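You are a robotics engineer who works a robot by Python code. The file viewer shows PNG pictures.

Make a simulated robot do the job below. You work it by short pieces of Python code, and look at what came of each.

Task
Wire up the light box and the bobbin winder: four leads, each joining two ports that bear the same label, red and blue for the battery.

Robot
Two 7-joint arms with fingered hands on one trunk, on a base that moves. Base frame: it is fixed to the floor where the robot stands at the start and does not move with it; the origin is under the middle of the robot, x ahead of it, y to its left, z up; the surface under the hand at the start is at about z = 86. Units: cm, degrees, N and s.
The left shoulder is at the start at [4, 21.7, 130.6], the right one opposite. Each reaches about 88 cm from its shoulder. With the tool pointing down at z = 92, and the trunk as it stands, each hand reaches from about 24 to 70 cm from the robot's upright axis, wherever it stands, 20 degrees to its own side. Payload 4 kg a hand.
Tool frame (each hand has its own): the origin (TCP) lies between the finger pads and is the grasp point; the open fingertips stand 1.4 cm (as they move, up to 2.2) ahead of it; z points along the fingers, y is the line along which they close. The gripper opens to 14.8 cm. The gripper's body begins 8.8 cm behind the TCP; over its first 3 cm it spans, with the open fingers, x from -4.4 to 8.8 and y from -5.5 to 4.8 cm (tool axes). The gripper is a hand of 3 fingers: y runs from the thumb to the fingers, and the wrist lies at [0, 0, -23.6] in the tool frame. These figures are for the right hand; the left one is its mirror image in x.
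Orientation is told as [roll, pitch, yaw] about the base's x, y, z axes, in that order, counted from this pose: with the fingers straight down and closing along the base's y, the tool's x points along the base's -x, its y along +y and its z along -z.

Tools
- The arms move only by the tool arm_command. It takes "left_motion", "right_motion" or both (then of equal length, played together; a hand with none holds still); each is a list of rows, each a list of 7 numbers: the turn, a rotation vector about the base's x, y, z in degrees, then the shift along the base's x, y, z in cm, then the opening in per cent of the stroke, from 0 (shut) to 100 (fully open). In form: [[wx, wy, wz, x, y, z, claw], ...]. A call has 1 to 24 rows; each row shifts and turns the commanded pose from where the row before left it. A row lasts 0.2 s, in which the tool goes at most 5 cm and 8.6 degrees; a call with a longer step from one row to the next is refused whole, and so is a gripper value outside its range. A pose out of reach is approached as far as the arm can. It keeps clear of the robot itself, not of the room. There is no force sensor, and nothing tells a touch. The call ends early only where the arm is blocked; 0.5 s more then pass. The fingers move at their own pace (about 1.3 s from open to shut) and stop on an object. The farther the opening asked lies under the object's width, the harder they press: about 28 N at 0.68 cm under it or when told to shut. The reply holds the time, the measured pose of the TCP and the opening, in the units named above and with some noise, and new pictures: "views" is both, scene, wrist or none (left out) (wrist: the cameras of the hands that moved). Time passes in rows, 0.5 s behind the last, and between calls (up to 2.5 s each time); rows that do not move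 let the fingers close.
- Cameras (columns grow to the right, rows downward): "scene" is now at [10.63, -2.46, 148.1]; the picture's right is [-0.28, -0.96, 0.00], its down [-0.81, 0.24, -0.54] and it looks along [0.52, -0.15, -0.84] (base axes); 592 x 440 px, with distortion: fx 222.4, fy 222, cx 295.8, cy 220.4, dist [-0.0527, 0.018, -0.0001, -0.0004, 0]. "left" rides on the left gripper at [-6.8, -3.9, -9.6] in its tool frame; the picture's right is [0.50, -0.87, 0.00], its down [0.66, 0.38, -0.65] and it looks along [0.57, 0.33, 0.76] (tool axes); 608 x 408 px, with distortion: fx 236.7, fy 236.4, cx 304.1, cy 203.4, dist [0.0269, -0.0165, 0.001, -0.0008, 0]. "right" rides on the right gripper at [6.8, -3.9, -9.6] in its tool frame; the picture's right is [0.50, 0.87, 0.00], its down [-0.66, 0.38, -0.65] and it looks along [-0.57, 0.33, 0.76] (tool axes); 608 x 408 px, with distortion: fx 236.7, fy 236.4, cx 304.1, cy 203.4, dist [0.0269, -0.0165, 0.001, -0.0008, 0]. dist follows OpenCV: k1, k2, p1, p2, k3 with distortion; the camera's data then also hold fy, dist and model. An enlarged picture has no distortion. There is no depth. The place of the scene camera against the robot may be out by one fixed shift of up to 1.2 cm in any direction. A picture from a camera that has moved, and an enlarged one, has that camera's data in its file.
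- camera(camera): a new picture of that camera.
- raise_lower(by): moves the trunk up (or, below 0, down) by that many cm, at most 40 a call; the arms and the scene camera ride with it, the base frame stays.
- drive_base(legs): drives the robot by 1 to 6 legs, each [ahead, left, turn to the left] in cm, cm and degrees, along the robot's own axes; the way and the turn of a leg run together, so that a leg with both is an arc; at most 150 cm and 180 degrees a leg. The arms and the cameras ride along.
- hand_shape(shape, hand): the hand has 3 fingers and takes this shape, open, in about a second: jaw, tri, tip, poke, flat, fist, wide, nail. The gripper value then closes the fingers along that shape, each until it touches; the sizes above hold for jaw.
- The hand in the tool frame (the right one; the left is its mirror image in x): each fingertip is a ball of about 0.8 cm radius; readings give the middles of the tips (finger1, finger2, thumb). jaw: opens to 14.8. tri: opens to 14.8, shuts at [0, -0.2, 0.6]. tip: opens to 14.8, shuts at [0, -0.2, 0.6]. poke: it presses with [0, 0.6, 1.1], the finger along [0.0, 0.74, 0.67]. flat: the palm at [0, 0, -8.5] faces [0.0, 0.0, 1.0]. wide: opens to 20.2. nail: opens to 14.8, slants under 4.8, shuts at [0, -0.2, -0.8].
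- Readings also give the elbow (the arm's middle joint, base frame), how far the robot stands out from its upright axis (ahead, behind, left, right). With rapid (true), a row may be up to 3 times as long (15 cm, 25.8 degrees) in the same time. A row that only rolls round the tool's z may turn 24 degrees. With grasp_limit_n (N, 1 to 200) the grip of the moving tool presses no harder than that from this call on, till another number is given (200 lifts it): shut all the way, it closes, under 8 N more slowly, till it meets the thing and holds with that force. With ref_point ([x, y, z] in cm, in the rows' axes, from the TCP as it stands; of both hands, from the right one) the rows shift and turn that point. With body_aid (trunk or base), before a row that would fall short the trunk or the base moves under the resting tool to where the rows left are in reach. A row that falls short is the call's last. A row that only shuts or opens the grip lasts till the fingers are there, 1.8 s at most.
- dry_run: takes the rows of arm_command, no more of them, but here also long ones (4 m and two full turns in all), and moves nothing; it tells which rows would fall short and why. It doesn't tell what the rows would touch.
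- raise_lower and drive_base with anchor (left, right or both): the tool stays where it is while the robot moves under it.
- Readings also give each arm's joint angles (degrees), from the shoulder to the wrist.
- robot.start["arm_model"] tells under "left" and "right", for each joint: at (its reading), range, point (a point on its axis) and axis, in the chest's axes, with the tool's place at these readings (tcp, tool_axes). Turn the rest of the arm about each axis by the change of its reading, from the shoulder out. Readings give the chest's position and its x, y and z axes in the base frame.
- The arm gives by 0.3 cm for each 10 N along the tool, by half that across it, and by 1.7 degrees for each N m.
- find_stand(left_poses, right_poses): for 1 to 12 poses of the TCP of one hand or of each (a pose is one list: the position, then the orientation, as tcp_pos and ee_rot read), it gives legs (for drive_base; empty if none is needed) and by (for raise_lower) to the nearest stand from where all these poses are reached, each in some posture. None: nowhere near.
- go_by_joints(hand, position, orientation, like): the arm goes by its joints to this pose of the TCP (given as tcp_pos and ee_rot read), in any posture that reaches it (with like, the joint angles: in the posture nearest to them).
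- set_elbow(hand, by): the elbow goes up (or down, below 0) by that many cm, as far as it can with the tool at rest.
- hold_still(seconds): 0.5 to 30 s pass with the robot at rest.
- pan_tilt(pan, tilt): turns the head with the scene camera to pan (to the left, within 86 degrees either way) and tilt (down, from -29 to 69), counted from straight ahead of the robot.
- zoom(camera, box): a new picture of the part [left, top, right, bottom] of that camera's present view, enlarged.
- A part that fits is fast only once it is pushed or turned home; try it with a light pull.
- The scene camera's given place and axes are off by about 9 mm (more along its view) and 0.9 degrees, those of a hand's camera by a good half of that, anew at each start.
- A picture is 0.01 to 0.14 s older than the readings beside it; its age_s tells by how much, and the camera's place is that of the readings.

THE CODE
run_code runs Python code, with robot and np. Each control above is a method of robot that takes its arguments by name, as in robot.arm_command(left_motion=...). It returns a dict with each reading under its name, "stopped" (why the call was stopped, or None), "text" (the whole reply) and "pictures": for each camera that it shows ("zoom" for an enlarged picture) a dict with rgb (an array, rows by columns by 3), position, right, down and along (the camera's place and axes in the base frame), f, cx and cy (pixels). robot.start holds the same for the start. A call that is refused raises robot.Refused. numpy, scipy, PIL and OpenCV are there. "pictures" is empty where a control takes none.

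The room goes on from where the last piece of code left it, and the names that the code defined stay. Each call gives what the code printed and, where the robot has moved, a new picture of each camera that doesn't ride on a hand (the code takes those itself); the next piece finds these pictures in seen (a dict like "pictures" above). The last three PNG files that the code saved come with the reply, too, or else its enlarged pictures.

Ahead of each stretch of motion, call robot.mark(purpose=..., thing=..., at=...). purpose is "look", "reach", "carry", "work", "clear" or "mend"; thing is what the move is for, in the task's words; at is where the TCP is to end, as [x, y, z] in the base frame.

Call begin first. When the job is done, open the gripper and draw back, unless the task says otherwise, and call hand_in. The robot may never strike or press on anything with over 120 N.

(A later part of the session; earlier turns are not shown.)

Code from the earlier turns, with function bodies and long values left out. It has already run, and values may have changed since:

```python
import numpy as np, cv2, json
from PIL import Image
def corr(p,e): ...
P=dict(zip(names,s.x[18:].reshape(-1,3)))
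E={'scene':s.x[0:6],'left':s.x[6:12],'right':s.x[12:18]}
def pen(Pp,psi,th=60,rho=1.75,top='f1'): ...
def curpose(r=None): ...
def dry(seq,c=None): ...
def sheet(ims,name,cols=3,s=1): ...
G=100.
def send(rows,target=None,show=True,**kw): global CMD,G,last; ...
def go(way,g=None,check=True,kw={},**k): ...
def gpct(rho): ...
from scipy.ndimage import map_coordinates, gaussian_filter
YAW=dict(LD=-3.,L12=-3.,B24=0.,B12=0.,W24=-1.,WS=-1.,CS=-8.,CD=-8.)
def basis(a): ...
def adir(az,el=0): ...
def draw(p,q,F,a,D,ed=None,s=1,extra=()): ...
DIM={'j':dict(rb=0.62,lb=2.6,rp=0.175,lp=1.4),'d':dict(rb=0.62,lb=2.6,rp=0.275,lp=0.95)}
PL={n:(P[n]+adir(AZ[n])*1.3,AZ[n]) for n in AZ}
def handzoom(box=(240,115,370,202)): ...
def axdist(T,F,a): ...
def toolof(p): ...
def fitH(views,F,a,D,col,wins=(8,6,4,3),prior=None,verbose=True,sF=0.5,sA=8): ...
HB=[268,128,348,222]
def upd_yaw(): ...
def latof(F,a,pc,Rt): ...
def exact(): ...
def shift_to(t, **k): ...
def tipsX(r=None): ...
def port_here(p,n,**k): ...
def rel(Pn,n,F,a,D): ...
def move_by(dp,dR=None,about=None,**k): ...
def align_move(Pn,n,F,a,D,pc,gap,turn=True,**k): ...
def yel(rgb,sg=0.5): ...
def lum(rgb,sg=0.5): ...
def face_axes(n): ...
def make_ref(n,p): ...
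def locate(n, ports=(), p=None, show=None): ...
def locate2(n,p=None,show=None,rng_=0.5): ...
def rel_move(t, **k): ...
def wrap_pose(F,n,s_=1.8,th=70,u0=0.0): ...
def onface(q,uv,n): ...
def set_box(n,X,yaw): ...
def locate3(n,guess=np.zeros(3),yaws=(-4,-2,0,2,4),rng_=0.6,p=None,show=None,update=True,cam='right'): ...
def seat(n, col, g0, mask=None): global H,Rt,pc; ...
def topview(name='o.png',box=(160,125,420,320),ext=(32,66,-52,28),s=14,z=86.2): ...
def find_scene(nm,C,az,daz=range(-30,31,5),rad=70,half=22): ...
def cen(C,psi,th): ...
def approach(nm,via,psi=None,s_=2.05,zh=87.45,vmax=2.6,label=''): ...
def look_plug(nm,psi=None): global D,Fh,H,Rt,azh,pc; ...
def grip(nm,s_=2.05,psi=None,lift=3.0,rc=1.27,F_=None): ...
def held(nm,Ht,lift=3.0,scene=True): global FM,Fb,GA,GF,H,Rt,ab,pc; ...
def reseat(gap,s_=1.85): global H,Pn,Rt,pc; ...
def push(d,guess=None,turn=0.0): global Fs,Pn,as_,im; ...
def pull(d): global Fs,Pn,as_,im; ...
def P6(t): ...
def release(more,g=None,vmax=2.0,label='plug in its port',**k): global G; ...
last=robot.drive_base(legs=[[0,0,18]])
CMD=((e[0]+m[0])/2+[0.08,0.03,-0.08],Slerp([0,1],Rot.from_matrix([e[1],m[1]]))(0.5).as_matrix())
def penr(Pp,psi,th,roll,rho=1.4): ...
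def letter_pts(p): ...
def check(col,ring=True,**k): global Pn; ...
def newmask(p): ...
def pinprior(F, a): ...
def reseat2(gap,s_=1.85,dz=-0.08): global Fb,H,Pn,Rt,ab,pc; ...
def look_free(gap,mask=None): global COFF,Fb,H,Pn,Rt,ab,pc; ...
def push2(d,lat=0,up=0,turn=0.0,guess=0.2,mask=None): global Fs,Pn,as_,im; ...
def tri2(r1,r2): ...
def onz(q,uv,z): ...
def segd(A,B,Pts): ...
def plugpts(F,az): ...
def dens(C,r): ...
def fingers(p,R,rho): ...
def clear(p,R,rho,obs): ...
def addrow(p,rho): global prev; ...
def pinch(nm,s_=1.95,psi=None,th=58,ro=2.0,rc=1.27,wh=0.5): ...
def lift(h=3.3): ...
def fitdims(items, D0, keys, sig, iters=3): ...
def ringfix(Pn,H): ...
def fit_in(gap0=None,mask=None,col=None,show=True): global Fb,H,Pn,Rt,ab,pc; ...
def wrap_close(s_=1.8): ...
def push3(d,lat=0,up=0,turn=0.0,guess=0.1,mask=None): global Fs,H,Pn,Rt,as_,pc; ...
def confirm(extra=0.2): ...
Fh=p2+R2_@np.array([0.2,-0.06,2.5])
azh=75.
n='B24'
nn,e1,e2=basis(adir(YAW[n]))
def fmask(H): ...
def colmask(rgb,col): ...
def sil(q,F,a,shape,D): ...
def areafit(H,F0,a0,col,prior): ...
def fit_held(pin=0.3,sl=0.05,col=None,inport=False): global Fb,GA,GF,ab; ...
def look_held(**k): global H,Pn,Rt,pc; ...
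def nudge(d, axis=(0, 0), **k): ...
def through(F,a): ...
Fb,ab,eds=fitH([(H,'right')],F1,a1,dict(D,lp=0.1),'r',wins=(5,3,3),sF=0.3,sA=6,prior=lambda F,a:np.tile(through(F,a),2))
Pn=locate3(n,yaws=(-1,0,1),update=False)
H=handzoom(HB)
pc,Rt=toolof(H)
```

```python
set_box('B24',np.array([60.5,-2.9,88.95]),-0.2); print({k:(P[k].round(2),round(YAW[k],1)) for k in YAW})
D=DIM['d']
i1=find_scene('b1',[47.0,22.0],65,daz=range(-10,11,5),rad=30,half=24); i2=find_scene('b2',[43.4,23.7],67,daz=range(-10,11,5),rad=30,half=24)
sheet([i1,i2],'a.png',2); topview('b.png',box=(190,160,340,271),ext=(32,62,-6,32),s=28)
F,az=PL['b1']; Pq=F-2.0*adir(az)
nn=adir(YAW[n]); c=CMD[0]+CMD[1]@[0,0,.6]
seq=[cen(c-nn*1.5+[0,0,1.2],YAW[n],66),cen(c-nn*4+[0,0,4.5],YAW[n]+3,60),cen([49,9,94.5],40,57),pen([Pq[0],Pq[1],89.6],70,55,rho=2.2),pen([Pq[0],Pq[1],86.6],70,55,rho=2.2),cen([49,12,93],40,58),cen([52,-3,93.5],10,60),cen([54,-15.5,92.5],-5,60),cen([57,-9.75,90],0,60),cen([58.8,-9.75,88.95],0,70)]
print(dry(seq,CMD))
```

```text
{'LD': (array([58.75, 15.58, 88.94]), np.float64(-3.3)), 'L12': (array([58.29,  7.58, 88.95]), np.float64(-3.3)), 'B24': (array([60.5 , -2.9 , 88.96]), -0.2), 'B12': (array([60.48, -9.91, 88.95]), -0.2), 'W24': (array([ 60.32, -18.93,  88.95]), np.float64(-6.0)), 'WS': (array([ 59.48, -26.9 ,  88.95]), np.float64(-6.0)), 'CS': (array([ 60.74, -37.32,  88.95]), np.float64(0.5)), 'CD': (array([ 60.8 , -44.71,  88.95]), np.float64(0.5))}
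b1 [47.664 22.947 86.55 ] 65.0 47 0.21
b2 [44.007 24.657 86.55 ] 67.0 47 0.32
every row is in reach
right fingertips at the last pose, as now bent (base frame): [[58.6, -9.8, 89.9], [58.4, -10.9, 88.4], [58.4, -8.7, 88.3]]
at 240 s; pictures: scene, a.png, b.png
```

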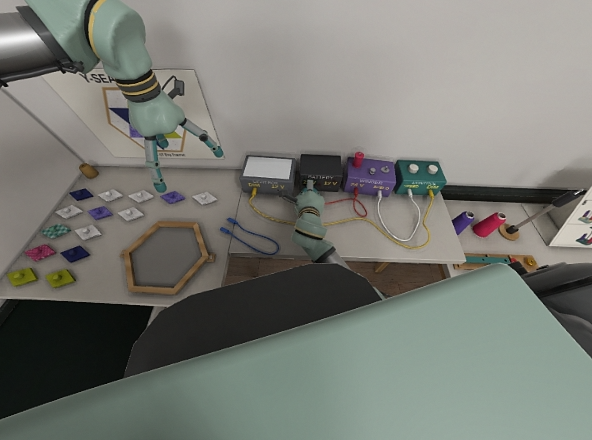

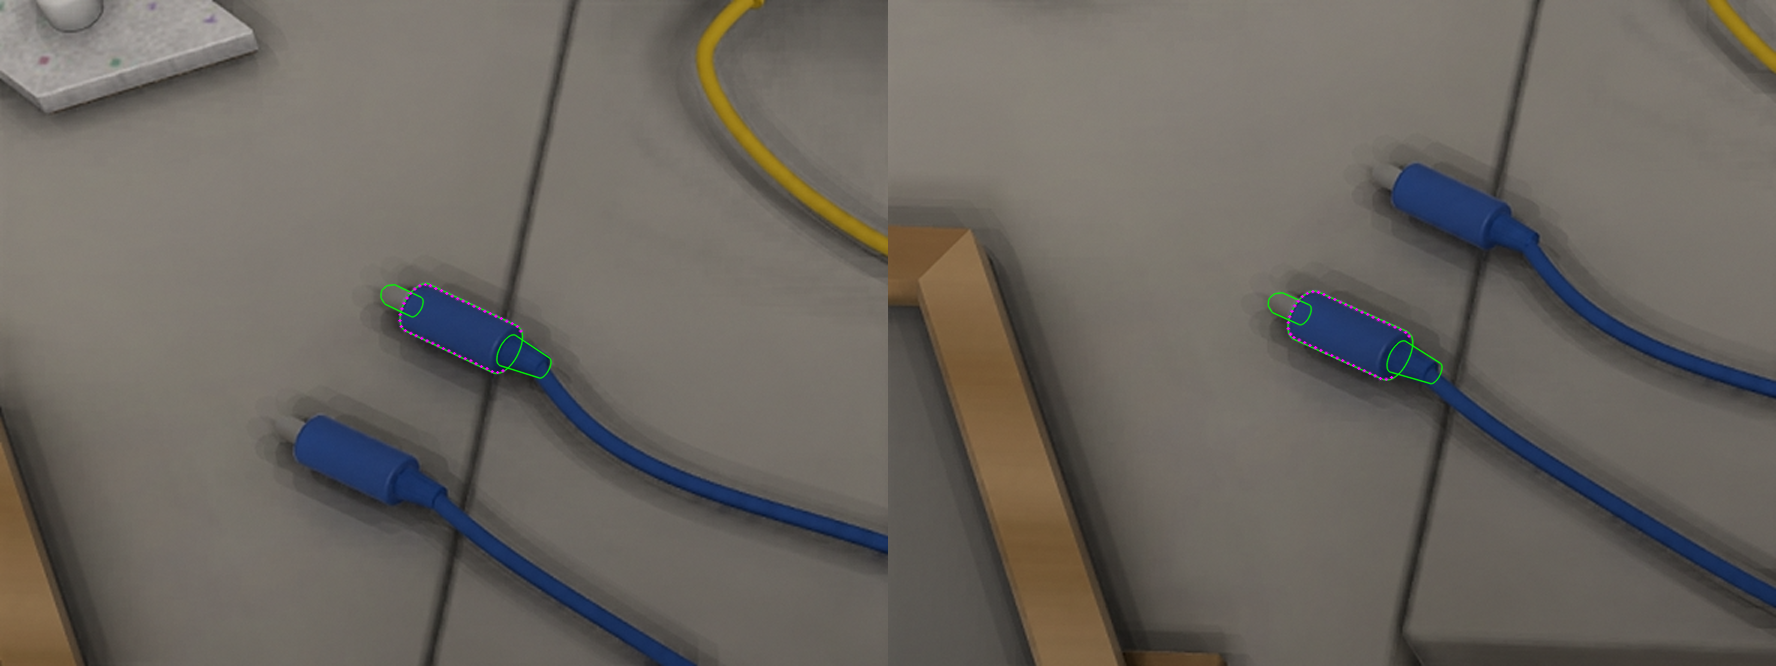

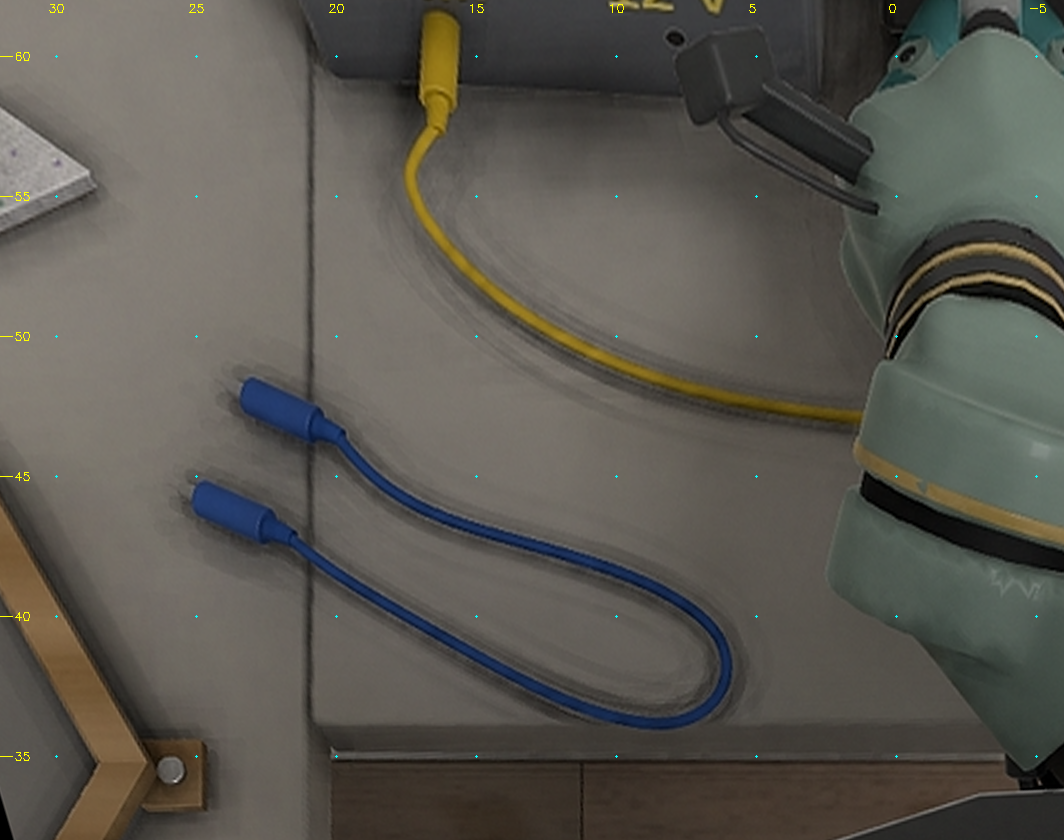

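```python
def approach(nm,via,psi=None,s_=2.05,zh=87.45,vmax=2.6,label='',th=57,rho=2.2):
    F,az=PL[nm]; a=adir(az); Pp_=F-s_*a; psi=az if psi is None else psi; b=adir(psi)
    t=pen([Pp_[0],Pp_[1],zh],psi,th,rho=rho); t0=pen(np.array([Pp_[0],Pp_[1],zh+2.2])-b*1.0,psi,th,rho=rho)
    robot.mark(purpose='reach',thing=label,at=[float(v) for v in t[0]])
    return go(list(via)+[t0,t],g=gpct(rho),vmax=vmax,wmax=7,gfrac=(0.1,0.5))
n='B24'
r=release([],label='red plug in the battery 24 V port',vmax=2.0)
if r is not None and not r['stopped']:
    LABEL='first blue plug'; COL='b'
    r=approach('b1',[cen([50,9,94.3],40,56)],psi=70,label=LABEL,vmax=3.0,s_=2.0,th=55,rho=2.0,zh=87.6)
    if r is not None:
        i1=find_scene('b1',[47.1,21.8],65,daz=range(-5,6,5),rad=15,half=24); look_plug('b1'); Image.fromarray(i1).save('b.png')
```

```text
t 242.3 stopped None pos [54.46 -2.79 93.9 ] rot [41.2, 48.7, -127.6] w 2.87 tips [[1.94, 1.11, 0.57], [-1.95, 1.14, 0.56], [-0.04, -2.15, 0.61]] q [0.6, 5.5, -20.2, 122.3, -4.6, -83.7, 118.7]
   err [-0.027 -0.017 -0.086] [-0.038 -0.227  0.263]
t 245.5 stopped None pos [46.68 21.03 88.63] rot [35.9, 45.1, -64.6] w 2.41 tips [[1.7, 0.89, 0.62], [-1.74, 1.0, 0.65], [-0.01, -2.0, 0.59]] q [22.9, 16.5, -47.3, 100.7, 45.0, -56.3, 72.6]
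   err [-0.167 -0.181 -0.133] [ 0.033 -0.273 -0.05 ]
b1 [47.62  22.949 86.55 ] 65.0 31 0.18
hand view [47.531 23.076 86.55 ] 65.8 69 0.24 scene [47.62  22.949 86.55 ] 65.0
[[-0.459 -0.148  3.726  3.729]
 [-2.204 -2.201  1.031  2.43 ]
 [-2.471  1.6    1.003  1.889]]
at 246 s; pictures: scene, a.png, b.png
```

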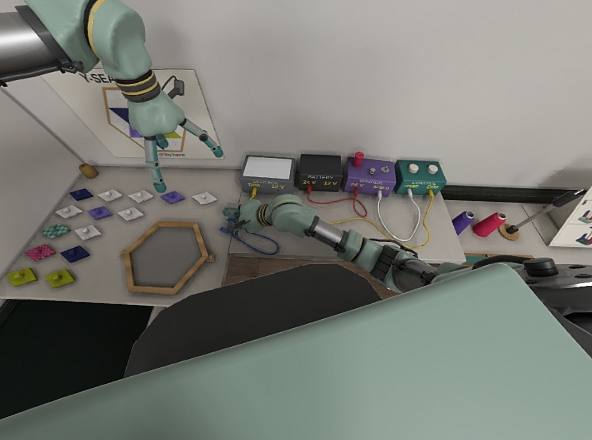

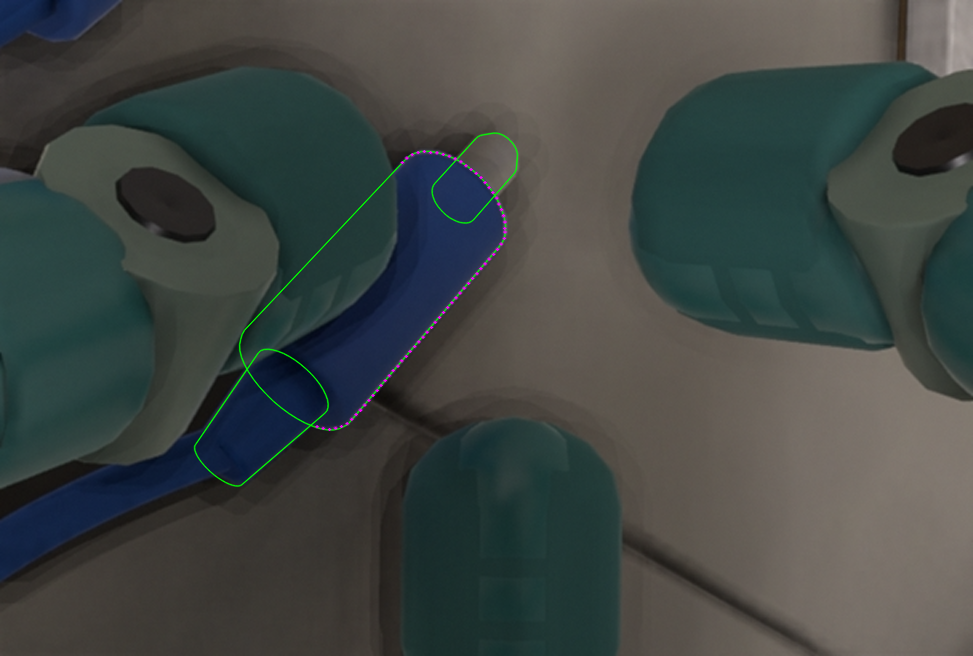

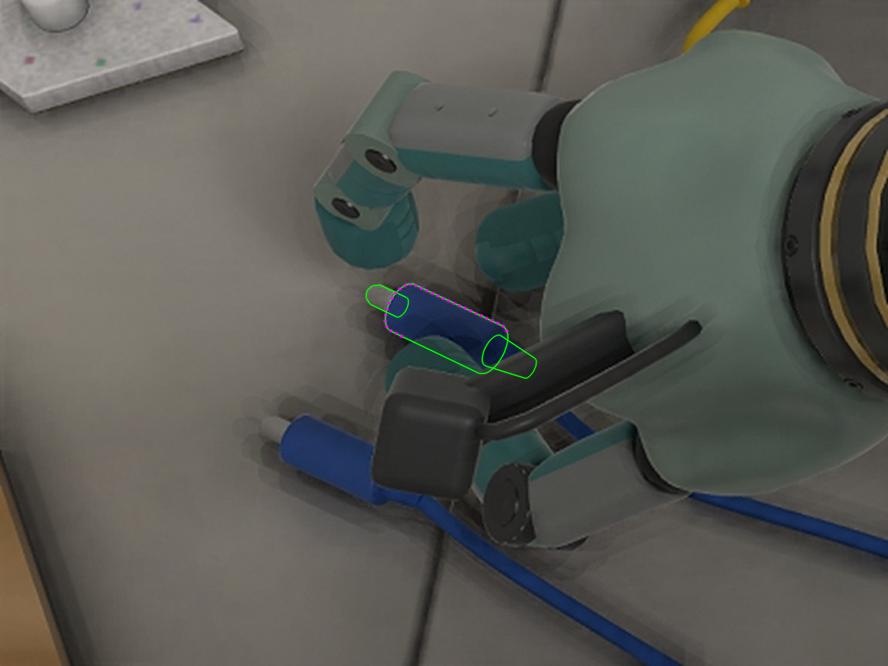

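```python
Ht,T=pinch('b1',s_=2.1,psi=69,th=55,ro=None,wh=0.7)
ok=abs(T[1,2]-T[2,2])<0.2 and np.linalg.norm(T[1]-T[2])>2.2
print(ok); Image.open('a.png').save('b.png')
if ok:
    p2,R2_=toolof(Ht); GF,GA=R2_.T@(Fh-p2),R2_.T@adir(azh)
    lift(); n='B12'; nn,e1,e2=basis(adir(YAW[n])); Pn=P[n]; H=handzoom(HB); pc,Rt=toolof(H); fit_held(pin=D['lp']); T=np.array(last['right_fingertips'])@Rt.T+pc; print(axdist(T,Fb,ab),GF,GA)
```

```text
open tips [[1.7, 0.89, 0.62], [-1.74, 1.0, 0.65], [-0.05, -1.86, 0.4]]
t 248.4 stopped None pos [46.67 21.31 87.66] rot [35.9, 45.2, -65.2] w 1.36 tips [[0.96, 0.44, 0.39], [-1.08, 0.8, 0.49], [-0.02, -1.35, 0.53]] q [21.9, 15.9, -47.3, 99.3, 43.5, -54.6, 71.8]
   err [-0.014 -0.031 -0.022] [ 0.12  -0.232  0.349]
tips [[46.9  22.21 88.3 ]
 [47.86 20.97 86.94]
 [45.6  21.76 86.79]] apart 2.4
True
t 250.4 stopped None pos [46.62 21.25 90.91] rot [35.9, 45.1, -65.1] w 1.19 tips [[0.82, 0.48, 0.37], [-1.23, 0.76, 0.61], [0.02, -1.33, 0.56]] q [23.4, 16.2, -46.3, 104.4, 45.5, -61.5, 76.3]
   err [-0.064 -0.091 -0.072] [ 0.03  -0.274  0.45 ]
fit [47.612 23.064 89.544 65.73  -2.427] [{'body': (46, 0.37), 'pin': (7, 1.39), 'rel': (36, 0.78)}] sd [0.034 0.019 0.045 0.462 0.666]
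  sl 5.0 tips mid [-2.132 -0.012  0.453] tip [-12.596  33.785   0.556] [52.267 -2.427]
fit [47.615 23.066 89.537 65.75  -2.451] [{'body': (46, 0.37), 'pin': (6, 1.41), 'rel': (35, 0.74)}] sd [0.029 0.016 0.039 0.408 0.625]
  sl 0.05 tips mid [-2.136 -0.008  0.459] tip [-12.593  33.787   0.549] [52.274 -2.45 ]
[[-1.449  0.097  1.935  1.938]
 [-2.052 -1.223  0.441  1.3  ]
 [-2.219  1.207  0.477  1.297]] [-0.     0.196  2.628] [0.437 0.321 0.84 ]
at 250 s; pictures: scene, b.png, a.png
```

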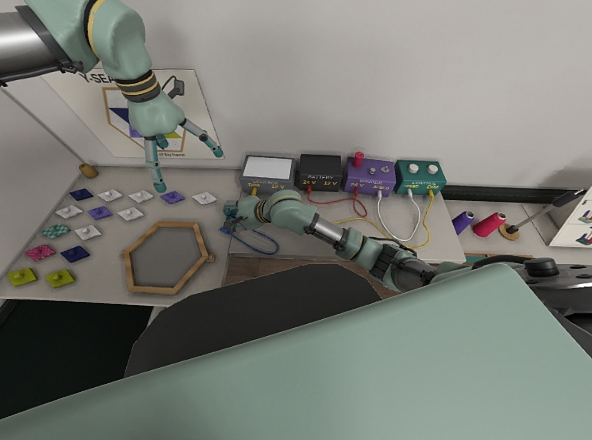

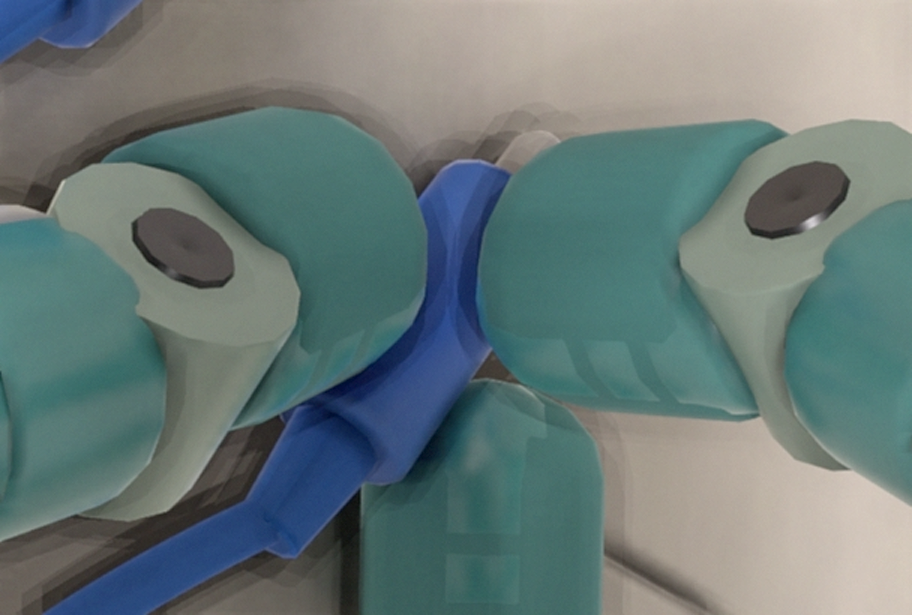

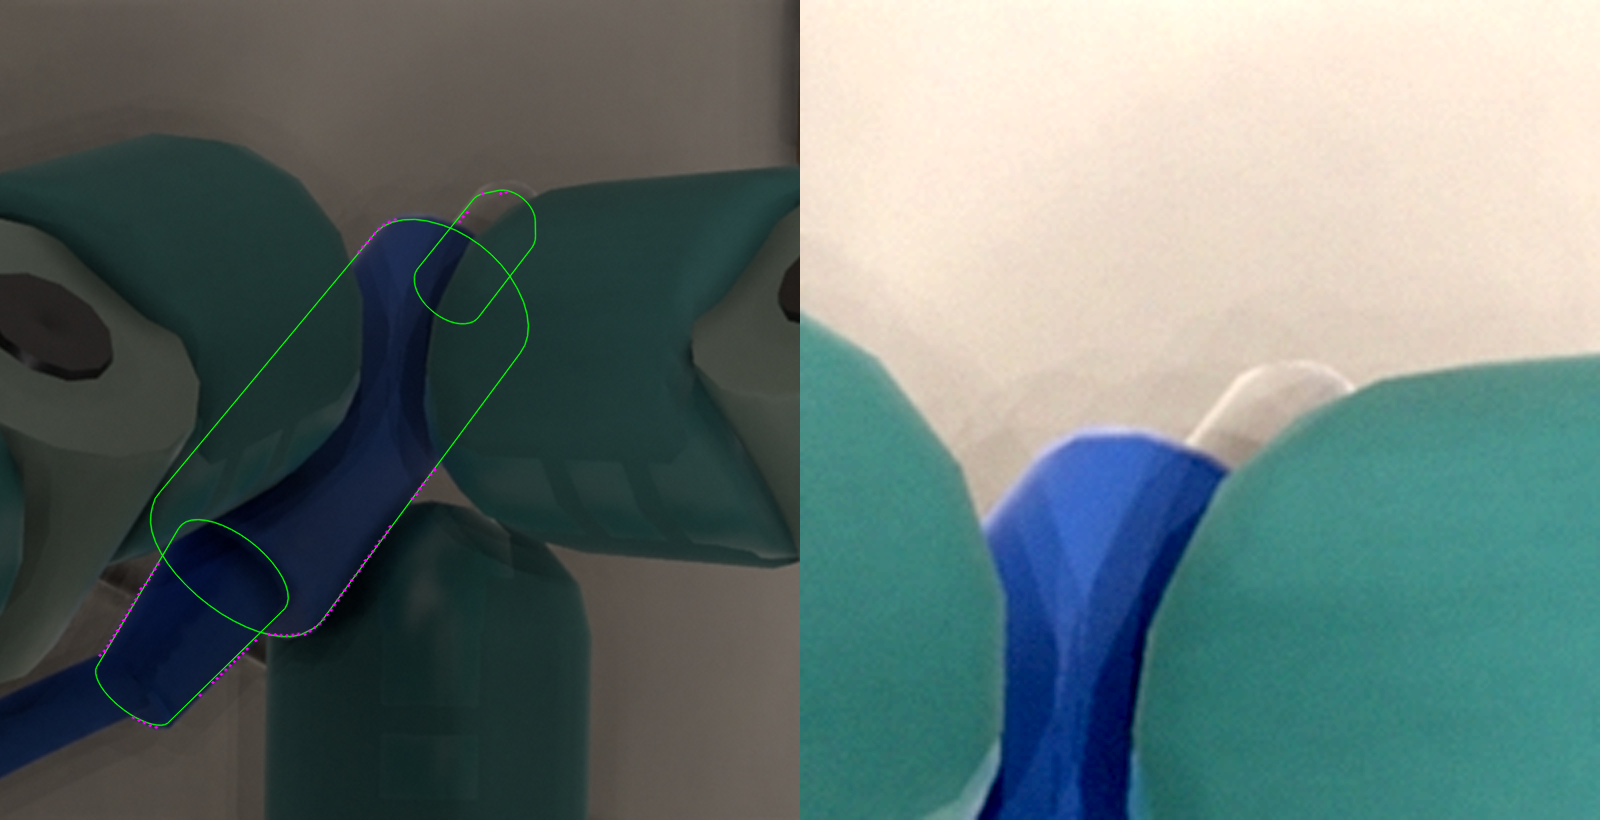

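```python
def fmask(H):
    f=gaussian_filter(H['rgb'].astype(float),(1,1,0)); m=((f[...,1]>f[...,0]*1.18+2)&(f[...,1]>f[...,2]*0.88)).astype(np.uint8); m=cv2.morphologyEx(m,cv2.MORPH_OPEN,np.ones((5,5),np.uint8))
    yy,xx=np.mgrid[:m.shape[0],:m.shape[1]]; m[(yy>255)&(xx>226)&(xx<420)&(yy>235+(xx-290)*0.45)&(yy>255+(270-xx)*0.6)]=0
    return cv2.dilate(m,np.ones((7,7),np.uint8))
def score_img(rgb,col):
    f=gaussian_filter(rgb.astype(float),(0.6,0.6,0)); r,g,b=f[...,0],f[...,1],f[...,2]
    return {'w':(r+g+b)/3,'y':(r+g)/2-b,'r':r-(g+b)/2,'b':b-(r+g)/2}[col]
fit_held(pin=D['lp']); T=np.array(last['right_fingertips'])@Rt.T+pc; print(axdist(T,Fb,ab),GF,GA)
Image.fromarray((H['rgb']*(1-0.5*H['fm'][...,None])*1.8).clip(0,255).astype(np.uint8)).save('b.png')
```

```text
fit [47.609 23.079 89.534 66.518 -1.929] [{'body': (53, 0.37), 'pin': (5, 0.37), 'rel': (46, 0.72)}] sd [0.032 0.019 0.04  0.438 0.666]
  sl 5.0 tips mid [-2.141  0.009  0.481] tip [-12.611  33.806   0.555] [52.6   -1.929]
fit [47.604 23.076 89.539 66.46  -2.014] [{'body': (53, 0.37), 'pin': (5, 0.38), 'rel': (46, 0.73)}] sd [0.027 0.016 0.034 0.382 0.615]
  sl 0.05 tips mid [-2.137  0.003  0.473] tip [-12.614  33.802   0.558] [52.575 -2.013]
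[[-1.437  0.099  1.944  1.946]
 [-2.069 -1.213  0.454  1.295]
 [-2.205  1.219  0.492  1.315]] [0.011 0.187 2.631] [0.449 0.314 0.837]
at 250 s; pictures: a.png, b.png
```

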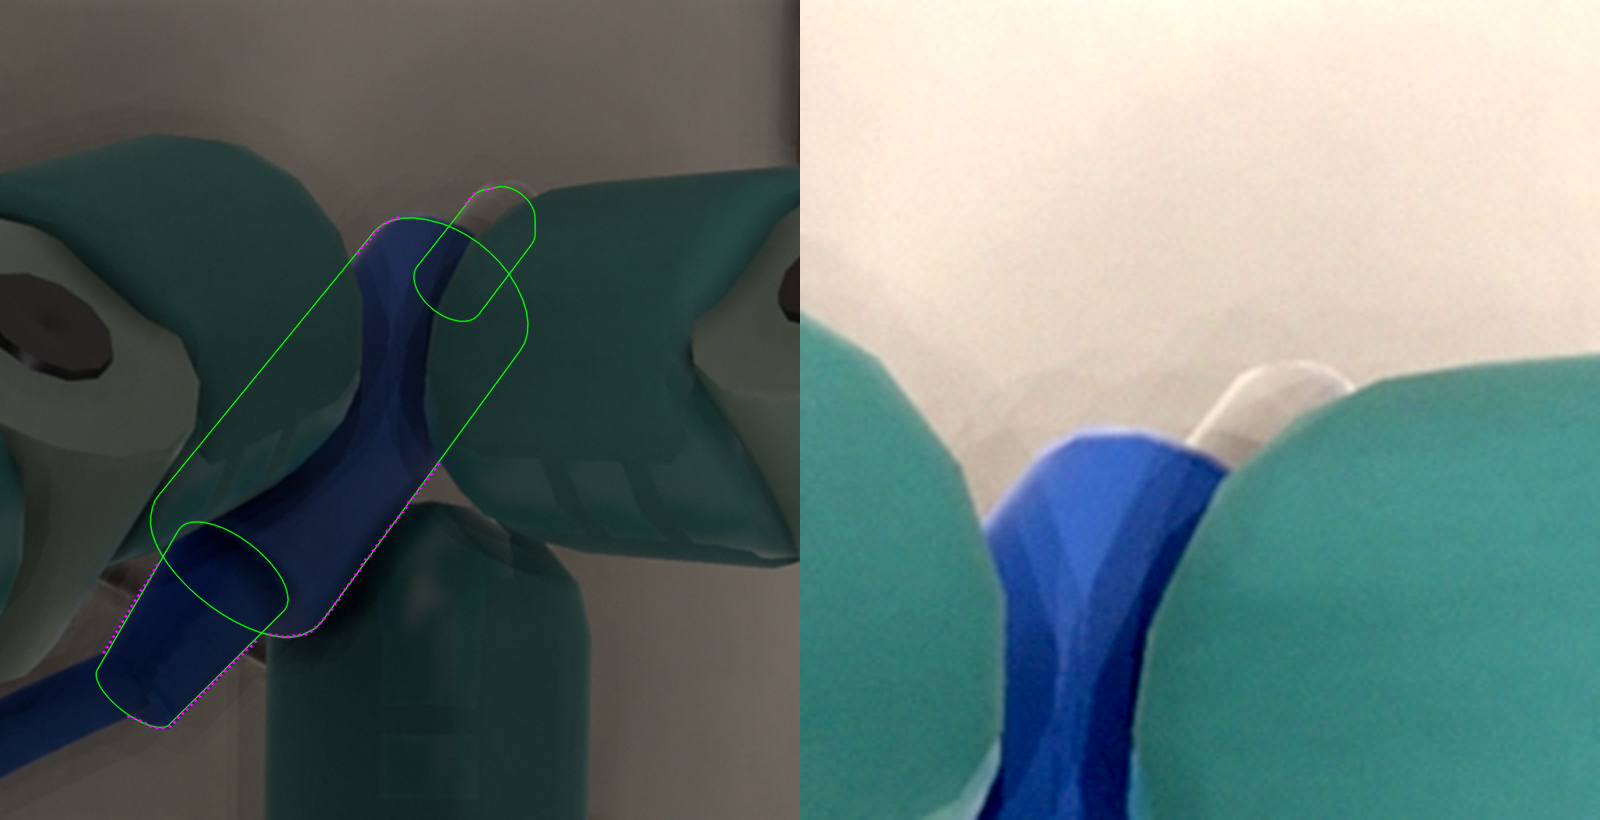

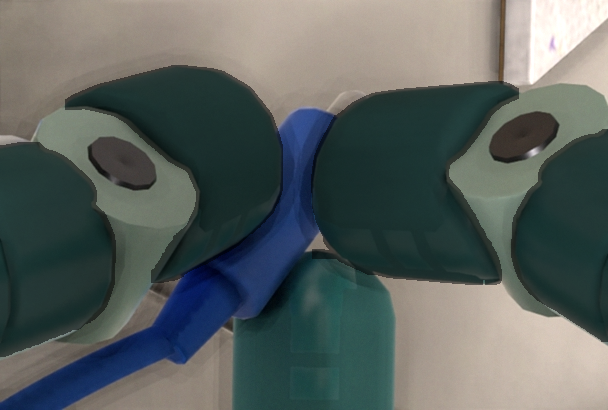

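```python
M=(T[1]+T[2])/2; q=corr(H,E['right'])
for s_ in (5,0.05):
    F_,a_,eds=fitH([(H,'right')],Fb+ab*0.03,ab,D,'b',wins=(9,7,5,4),sF=0.3,sA=5,prior=lambda F,a:np.ones(4)*axdist(M[None],F,a)[0,1]/s_/2); print(axdist(T,F_,a_))
Image.fromarray(draw(H,q,F_,a_,D,eds[0],3)[100:1200,300:1400]).save('a.png')
p2,R2_=toolof(Ht); Ht['fm']=fmask(Ht); F3,a3,eds=fitH([(Ht,'right')],p2+R2_@Rt.T@(F_-pc),R2_@Rt.T@a_,D,'b',wins=(9,7,5,4),sF=0.3,sA=5); print(axdist(np.array([[0.96,0.44,0.39],[-1.08,0.8,0.49],[-0.02,-1.35,0.53]])@R2_.T+p2,F3,a3))
```

```text
fit [47.576 23.086 89.583 66.999 -1.284] [{'body': (65, 0.49), 'pin': (14, 1.22), 'rel': (47, 0.89)}] sd [0.026 0.017 0.025 0.372 0.579]
[[-1.408  0.082  1.918  1.92 ]
 [-2.071 -1.223  0.436  1.298]
 [-2.184  1.21   0.476  1.3  ]]
fit [47.578 23.087 89.584 67.025 -1.16 ] [{'body': (65, 0.45), 'pin': (15, 1.36), 'rel': (47, 0.9)}] sd [0.022 0.015 0.021 0.34  0.538]
[[-1.406  0.084  1.92   1.922]
 [-2.072 -1.221  0.439  1.297]
 [-2.184  1.212  0.48   1.304]]
fit [47.433 23.118 86.499 69.828  0.167] [{'body': (65, 0.4), 'pin': (17, 0.47), 'rel': (32, 0.98)}] sd [0.021 0.014 0.022 0.319 0.421]
[[-1.276  0.217  1.879  1.891]
 [-2.12  -1.114  0.53   1.234]
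 [-2.154  1.278  0.366  1.329]]
at 250 s; pictures: a.png
```

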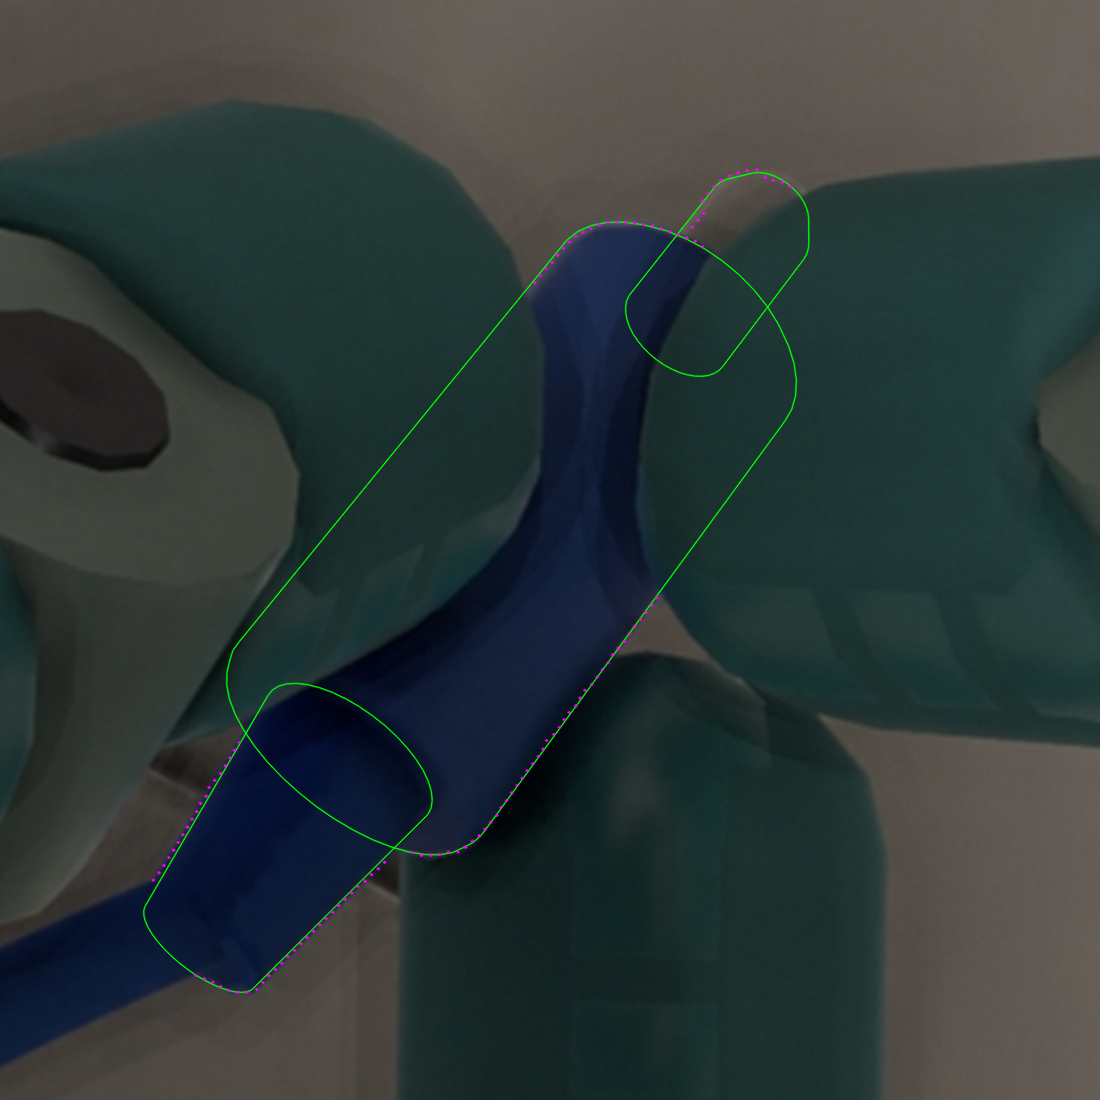

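```python
z0=CMD[0].copy(); sh=np.array([0.8,-0.3,0])
way=[(z0+sh+[0,0,-2.7],CMD[1]),(z0+sh+[0,0,-3.3-0.6],CMD[1])]
robot.mark(purpose='mend',thing='first blue plug: seating it deeper between the fingertips',at=[float(v) for v in way[-1][0]])
rows=[[0,0,0,.2,-.075,-.5,G],[0,0,0,.3,-.11,-.9,G],[0,0,0,.3,-.115,-.9,G],[0,0,0,0,0,-.6,G],[0,0,0,0,0,-.4,G],[0,0,0,0,0,-.35,G],[0,0,0,0,0,-.25,G],[0,0,0,0,0,0,G]]
send(rows,way[-1])
H=handzoom(HB); pc,Rt=toolof(H); m=curpose(); print(np.array(last['right_fingertips'])@m[1].T+m[0])
fit_held(pin=D['lp']); T=np.array(last['right_fingertips'])@Rt.T+pc; print(axdist(T,Fb,ab),GF,GA)
```

```text
t 252.4 stopped None pos [47.24 20.96 87.57] rot [36.3, 45.7, -64.8] w 1.2 tips [[0.58, 0.31, 0.17], [-1.11, 1.0, 0.43], [-0.01, -1.04, 0.39]] q [22.4, 16.3, -47.1, 97.8, 44.8, -52.6, 69.8]
   err [-0.244 -0.081  0.488] [ 0.692 -0.277  0.463]
[[47.399 21.446 88.018]
 [48.604 20.551 86.947]
 [46.41  21.297 86.913]]
fit [48.45  22.866 86.413 68.26  -0.896] [{'body': (45, 0.38), 'pin': (11, 0.59), 'rel': (28, 0.54)}] sd [0.027 0.016 0.026 0.361 0.543]
  sl 5.0 tips mid [-2.158 -0.049  0.418] tip [-11.795  33.607  -2.549] [53.288 -0.896]
fit [48.462 22.873 86.405 68.423 -0.586] [{'body': (45, 0.35), 'pin': (10, 0.64), 'rel': (27, 0.54)}] sd [0.024 0.015 0.023 0.349 0.529]
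  sl 0.05 tips mid [-2.168 -0.034  0.438] tip [-11.785  33.615  -2.552] [53.351 -0.586]
[[-1.731  0.26   1.528  1.55 ]
 [-2.114 -1.192  0.457  1.276]
 [-2.221  1.124  0.418  1.199]] [0.169 0.4   2.455] [0.473 0.292 0.831]
at 252 s; pictures: scene, a.png
```

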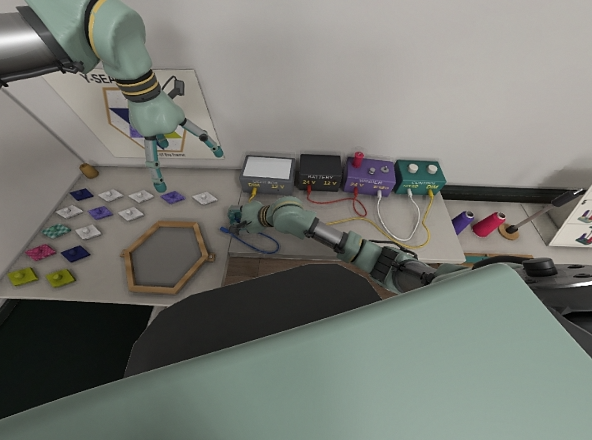

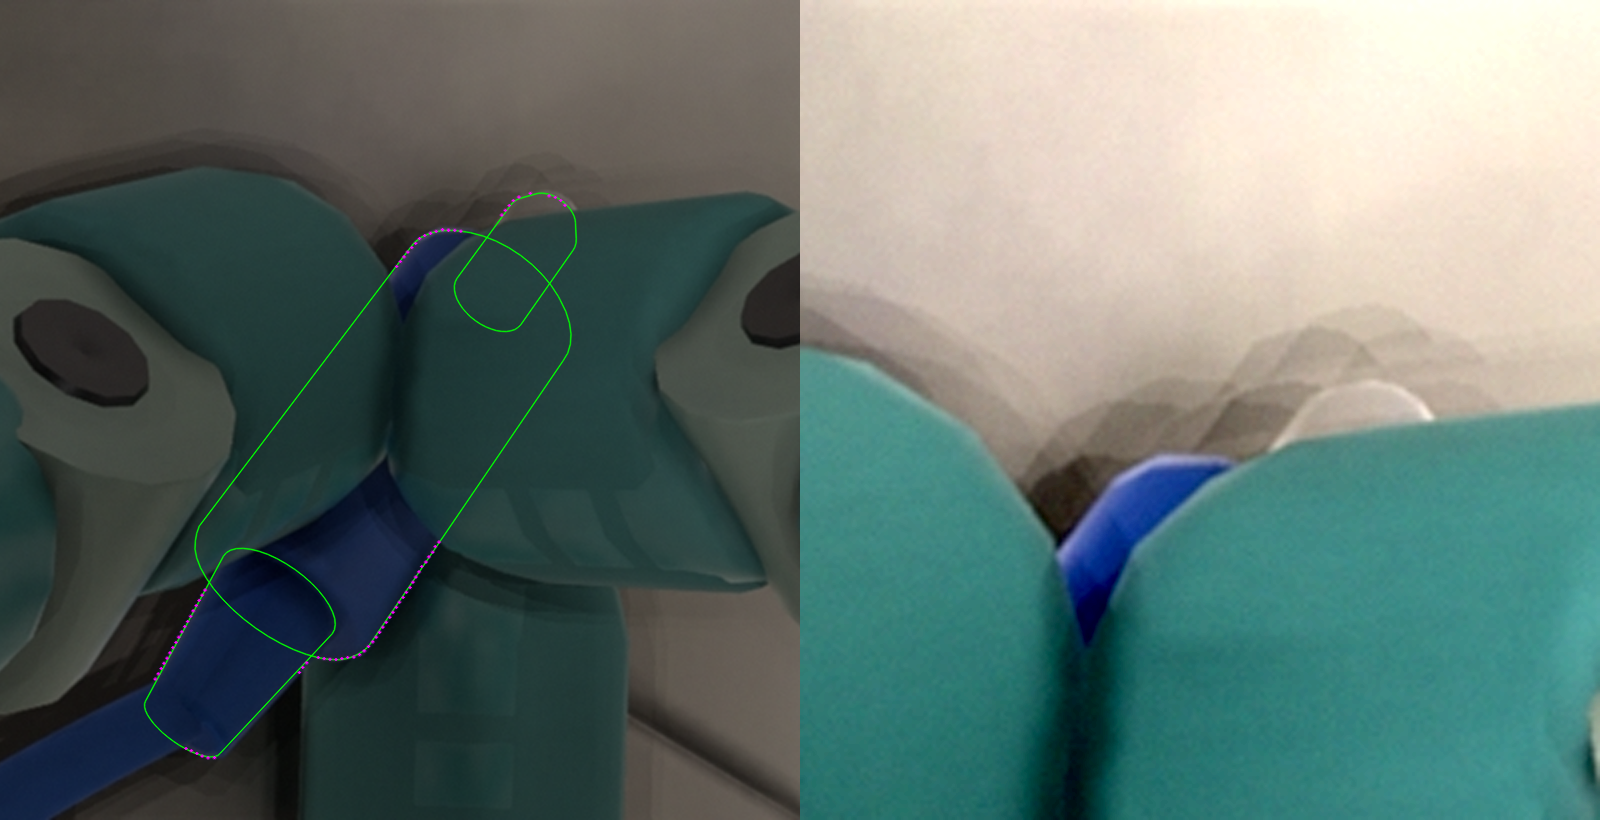

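```python
send([[0,0,0,0,0,0,G]]*2,CMD,grasp_limit_n=1.5)
H=handzoom(HB); pc,Rt=toolof(H); m=curpose(); print(np.array(last['right_fingertips'])@m[1].T+m[0])
fit_held(pin=D['lp']); T=np.array(last['right_fingertips'])@Rt.T+pc; print(axdist(T,Fb,ab),GF,GA)
```

```text
t 253.4 stopped None pos [47.28 20.96 87.59] rot [36.4, 45.6, -64.9] w 1.28 tips [[0.87, 0.49, 0.43], [-1.09, 0.99, 0.65], [-0.01, -1.09, 0.31]] q [22.4, 16.3, -47.1, 97.8, 44.7, -52.6, 69.9]
   err [-0.204 -0.081  0.508] [ 0.631 -0.383  0.292]
[[47.593 21.823 88.173]
 [48.694 20.729 86.856]
 [46.383 21.239 86.956]]
fit [48.44  22.852 86.447 68.946 -0.78 ] [{'body': (59, 0.37), 'pin': (11, 0.13), 'rel': (46, 1.07)}] sd [0.026 0.018 0.024 0.416 0.604]
  sl 5.0 tips mid [-2.075 -0.042  0.371] tip [-11.815  33.597  -2.514] [53.537 -0.78 ]
fit [48.454 22.86  86.435 69.134 -0.473] [{'body': (59, 0.33), 'pin': (11, 0.71), 'rel': (46, 1.09)}] sd [0.024 0.017 0.022 0.437 0.634]
  sl 0.05 tips mid [-2.086 -0.026  0.393] tip [-11.804  33.606  -2.52 ] [53.607 -0.473]
[[-1.292  0.223  1.666  1.681]
 [-1.912 -1.196  0.346  1.245]
 [-2.26   1.144  0.441  1.227]] [0.184 0.35  2.431] [0.481 0.281 0.83 ]
at 253 s; pictures: scene, a.png
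```

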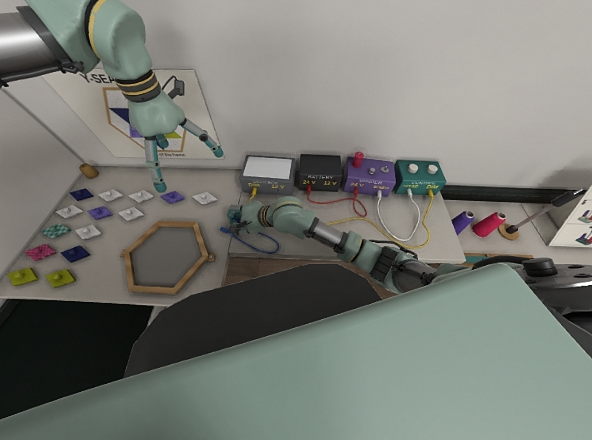

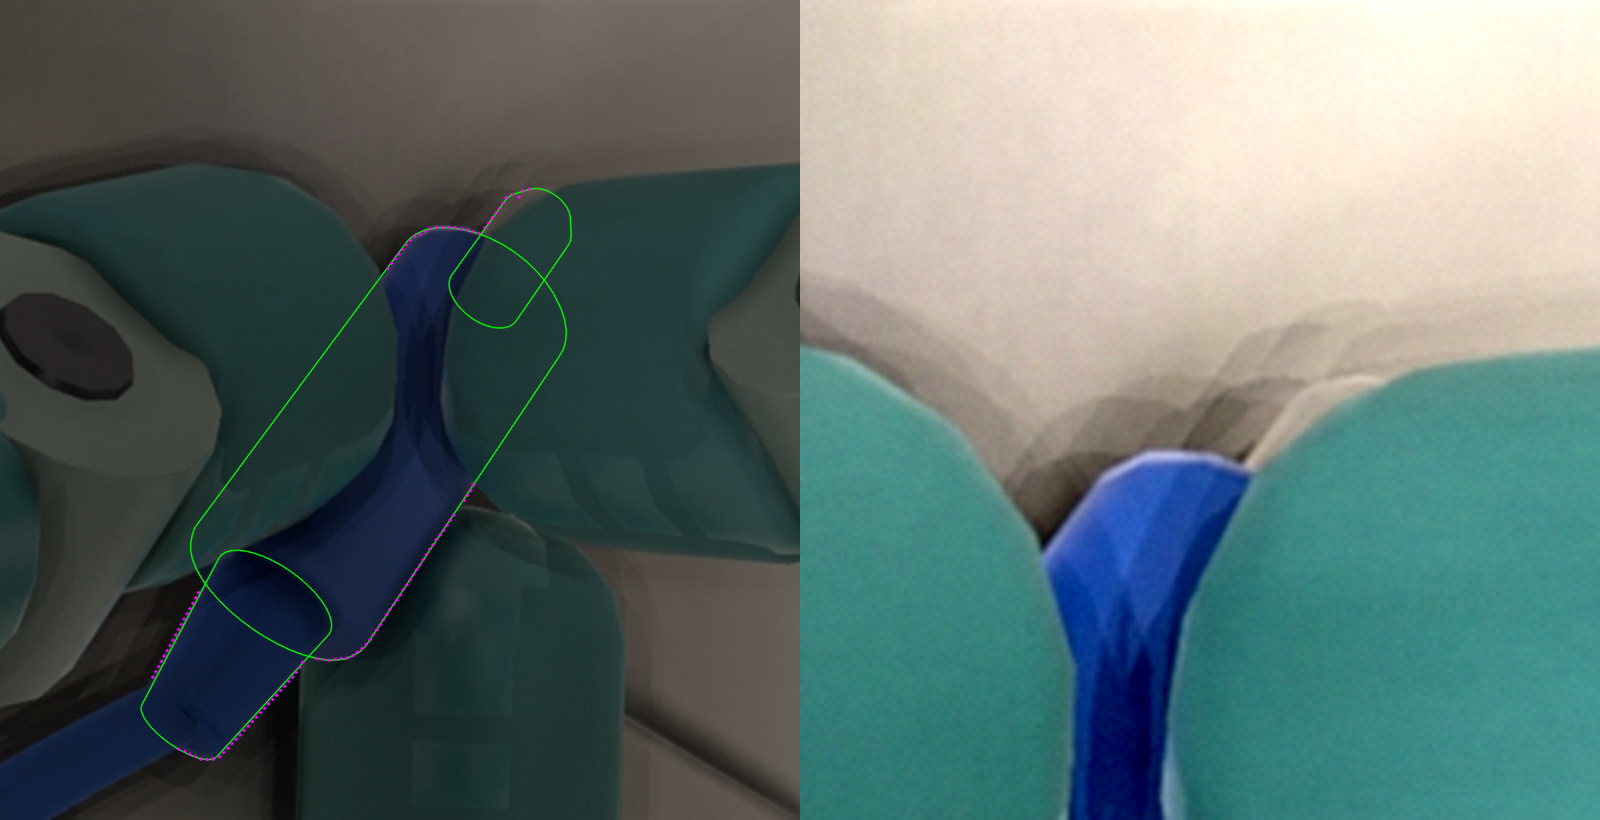

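```python
send([[0,0,0,0,0,0,G]]*3,CMD,grasp_limit_n=9)
t=(CMD[0]+[0,0,3.6],CMD[1]); robot.mark(purpose='carry',thing=LABEL,at=[float(v) for v in t[0]]); go([t],vmax=0.8)
H=handzoom(HB); pc,Rt=toolof(H); fit_held(pin=D['lp']); T=np.array(last['right_fingertips'])@Rt.T+pc; print(axdist(T,Fb,ab),GF,GA)
```

```text
t 254.2 stopped None pos [47.29 20.97 87.57] rot [36.4, 45.6, -64.9] w 1.24 tips [[0.51, 0.33, 0.26], [-0.97, 0.91, 0.51], [-0.01, -1.09, 0.31]] q [22.4, 16.3, -47.1, 97.7, 44.7, -52.6, 69.8]
   err [-0.194 -0.071  0.488] [ 0.631 -0.383  0.292]
t 256.2 stopped None pos [47.33 20.94 90.5 ] rot [35.8, 45.1, -65.2] w 1.08 tips [[0.68, 0.47, 0.37], [-1.21, 0.66, 0.61], [-0.04, -1.33, 0.63]] q [23.9, 16.5, -46.2, 102.7, 46.4, -59.9, 74.7]
   err [-0.154 -0.101 -0.182] [ 0.    -0.209  0.42 ]
fit [48.427 22.863 89.026 64.325 -3.284] [{'body': (54, 0.49), 'pin': (6, 0.32), 'rel': (44, 0.71)}] sd [0.032 0.02  0.036 0.382 0.551]
  sl 5.0 tips mid [-2.121 -0.014  0.432] tip [-11.759  33.576   0.025] [51.64  -3.282]
fit [48.438 22.872 89.021 64.531 -2.908] [{'body': (54, 0.45), 'pin': (6, 0.44), 'rel': (43, 0.74)}] sd [0.027 0.018 0.032 0.375 0.579]
  sl 0.05 tips mid [-2.13  -0.     0.451] tip [-11.751  33.587   0.025] [51.747 -2.906]
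[[-1.527  0.015  1.882  1.882]
 [-2.048 -1.152  0.457  1.239]
 [-2.213  1.151  0.445  1.234]] [-0.066  0.187  2.659] [0.417 0.336 0.844]
at 256 s; pictures: scene, a.png
```

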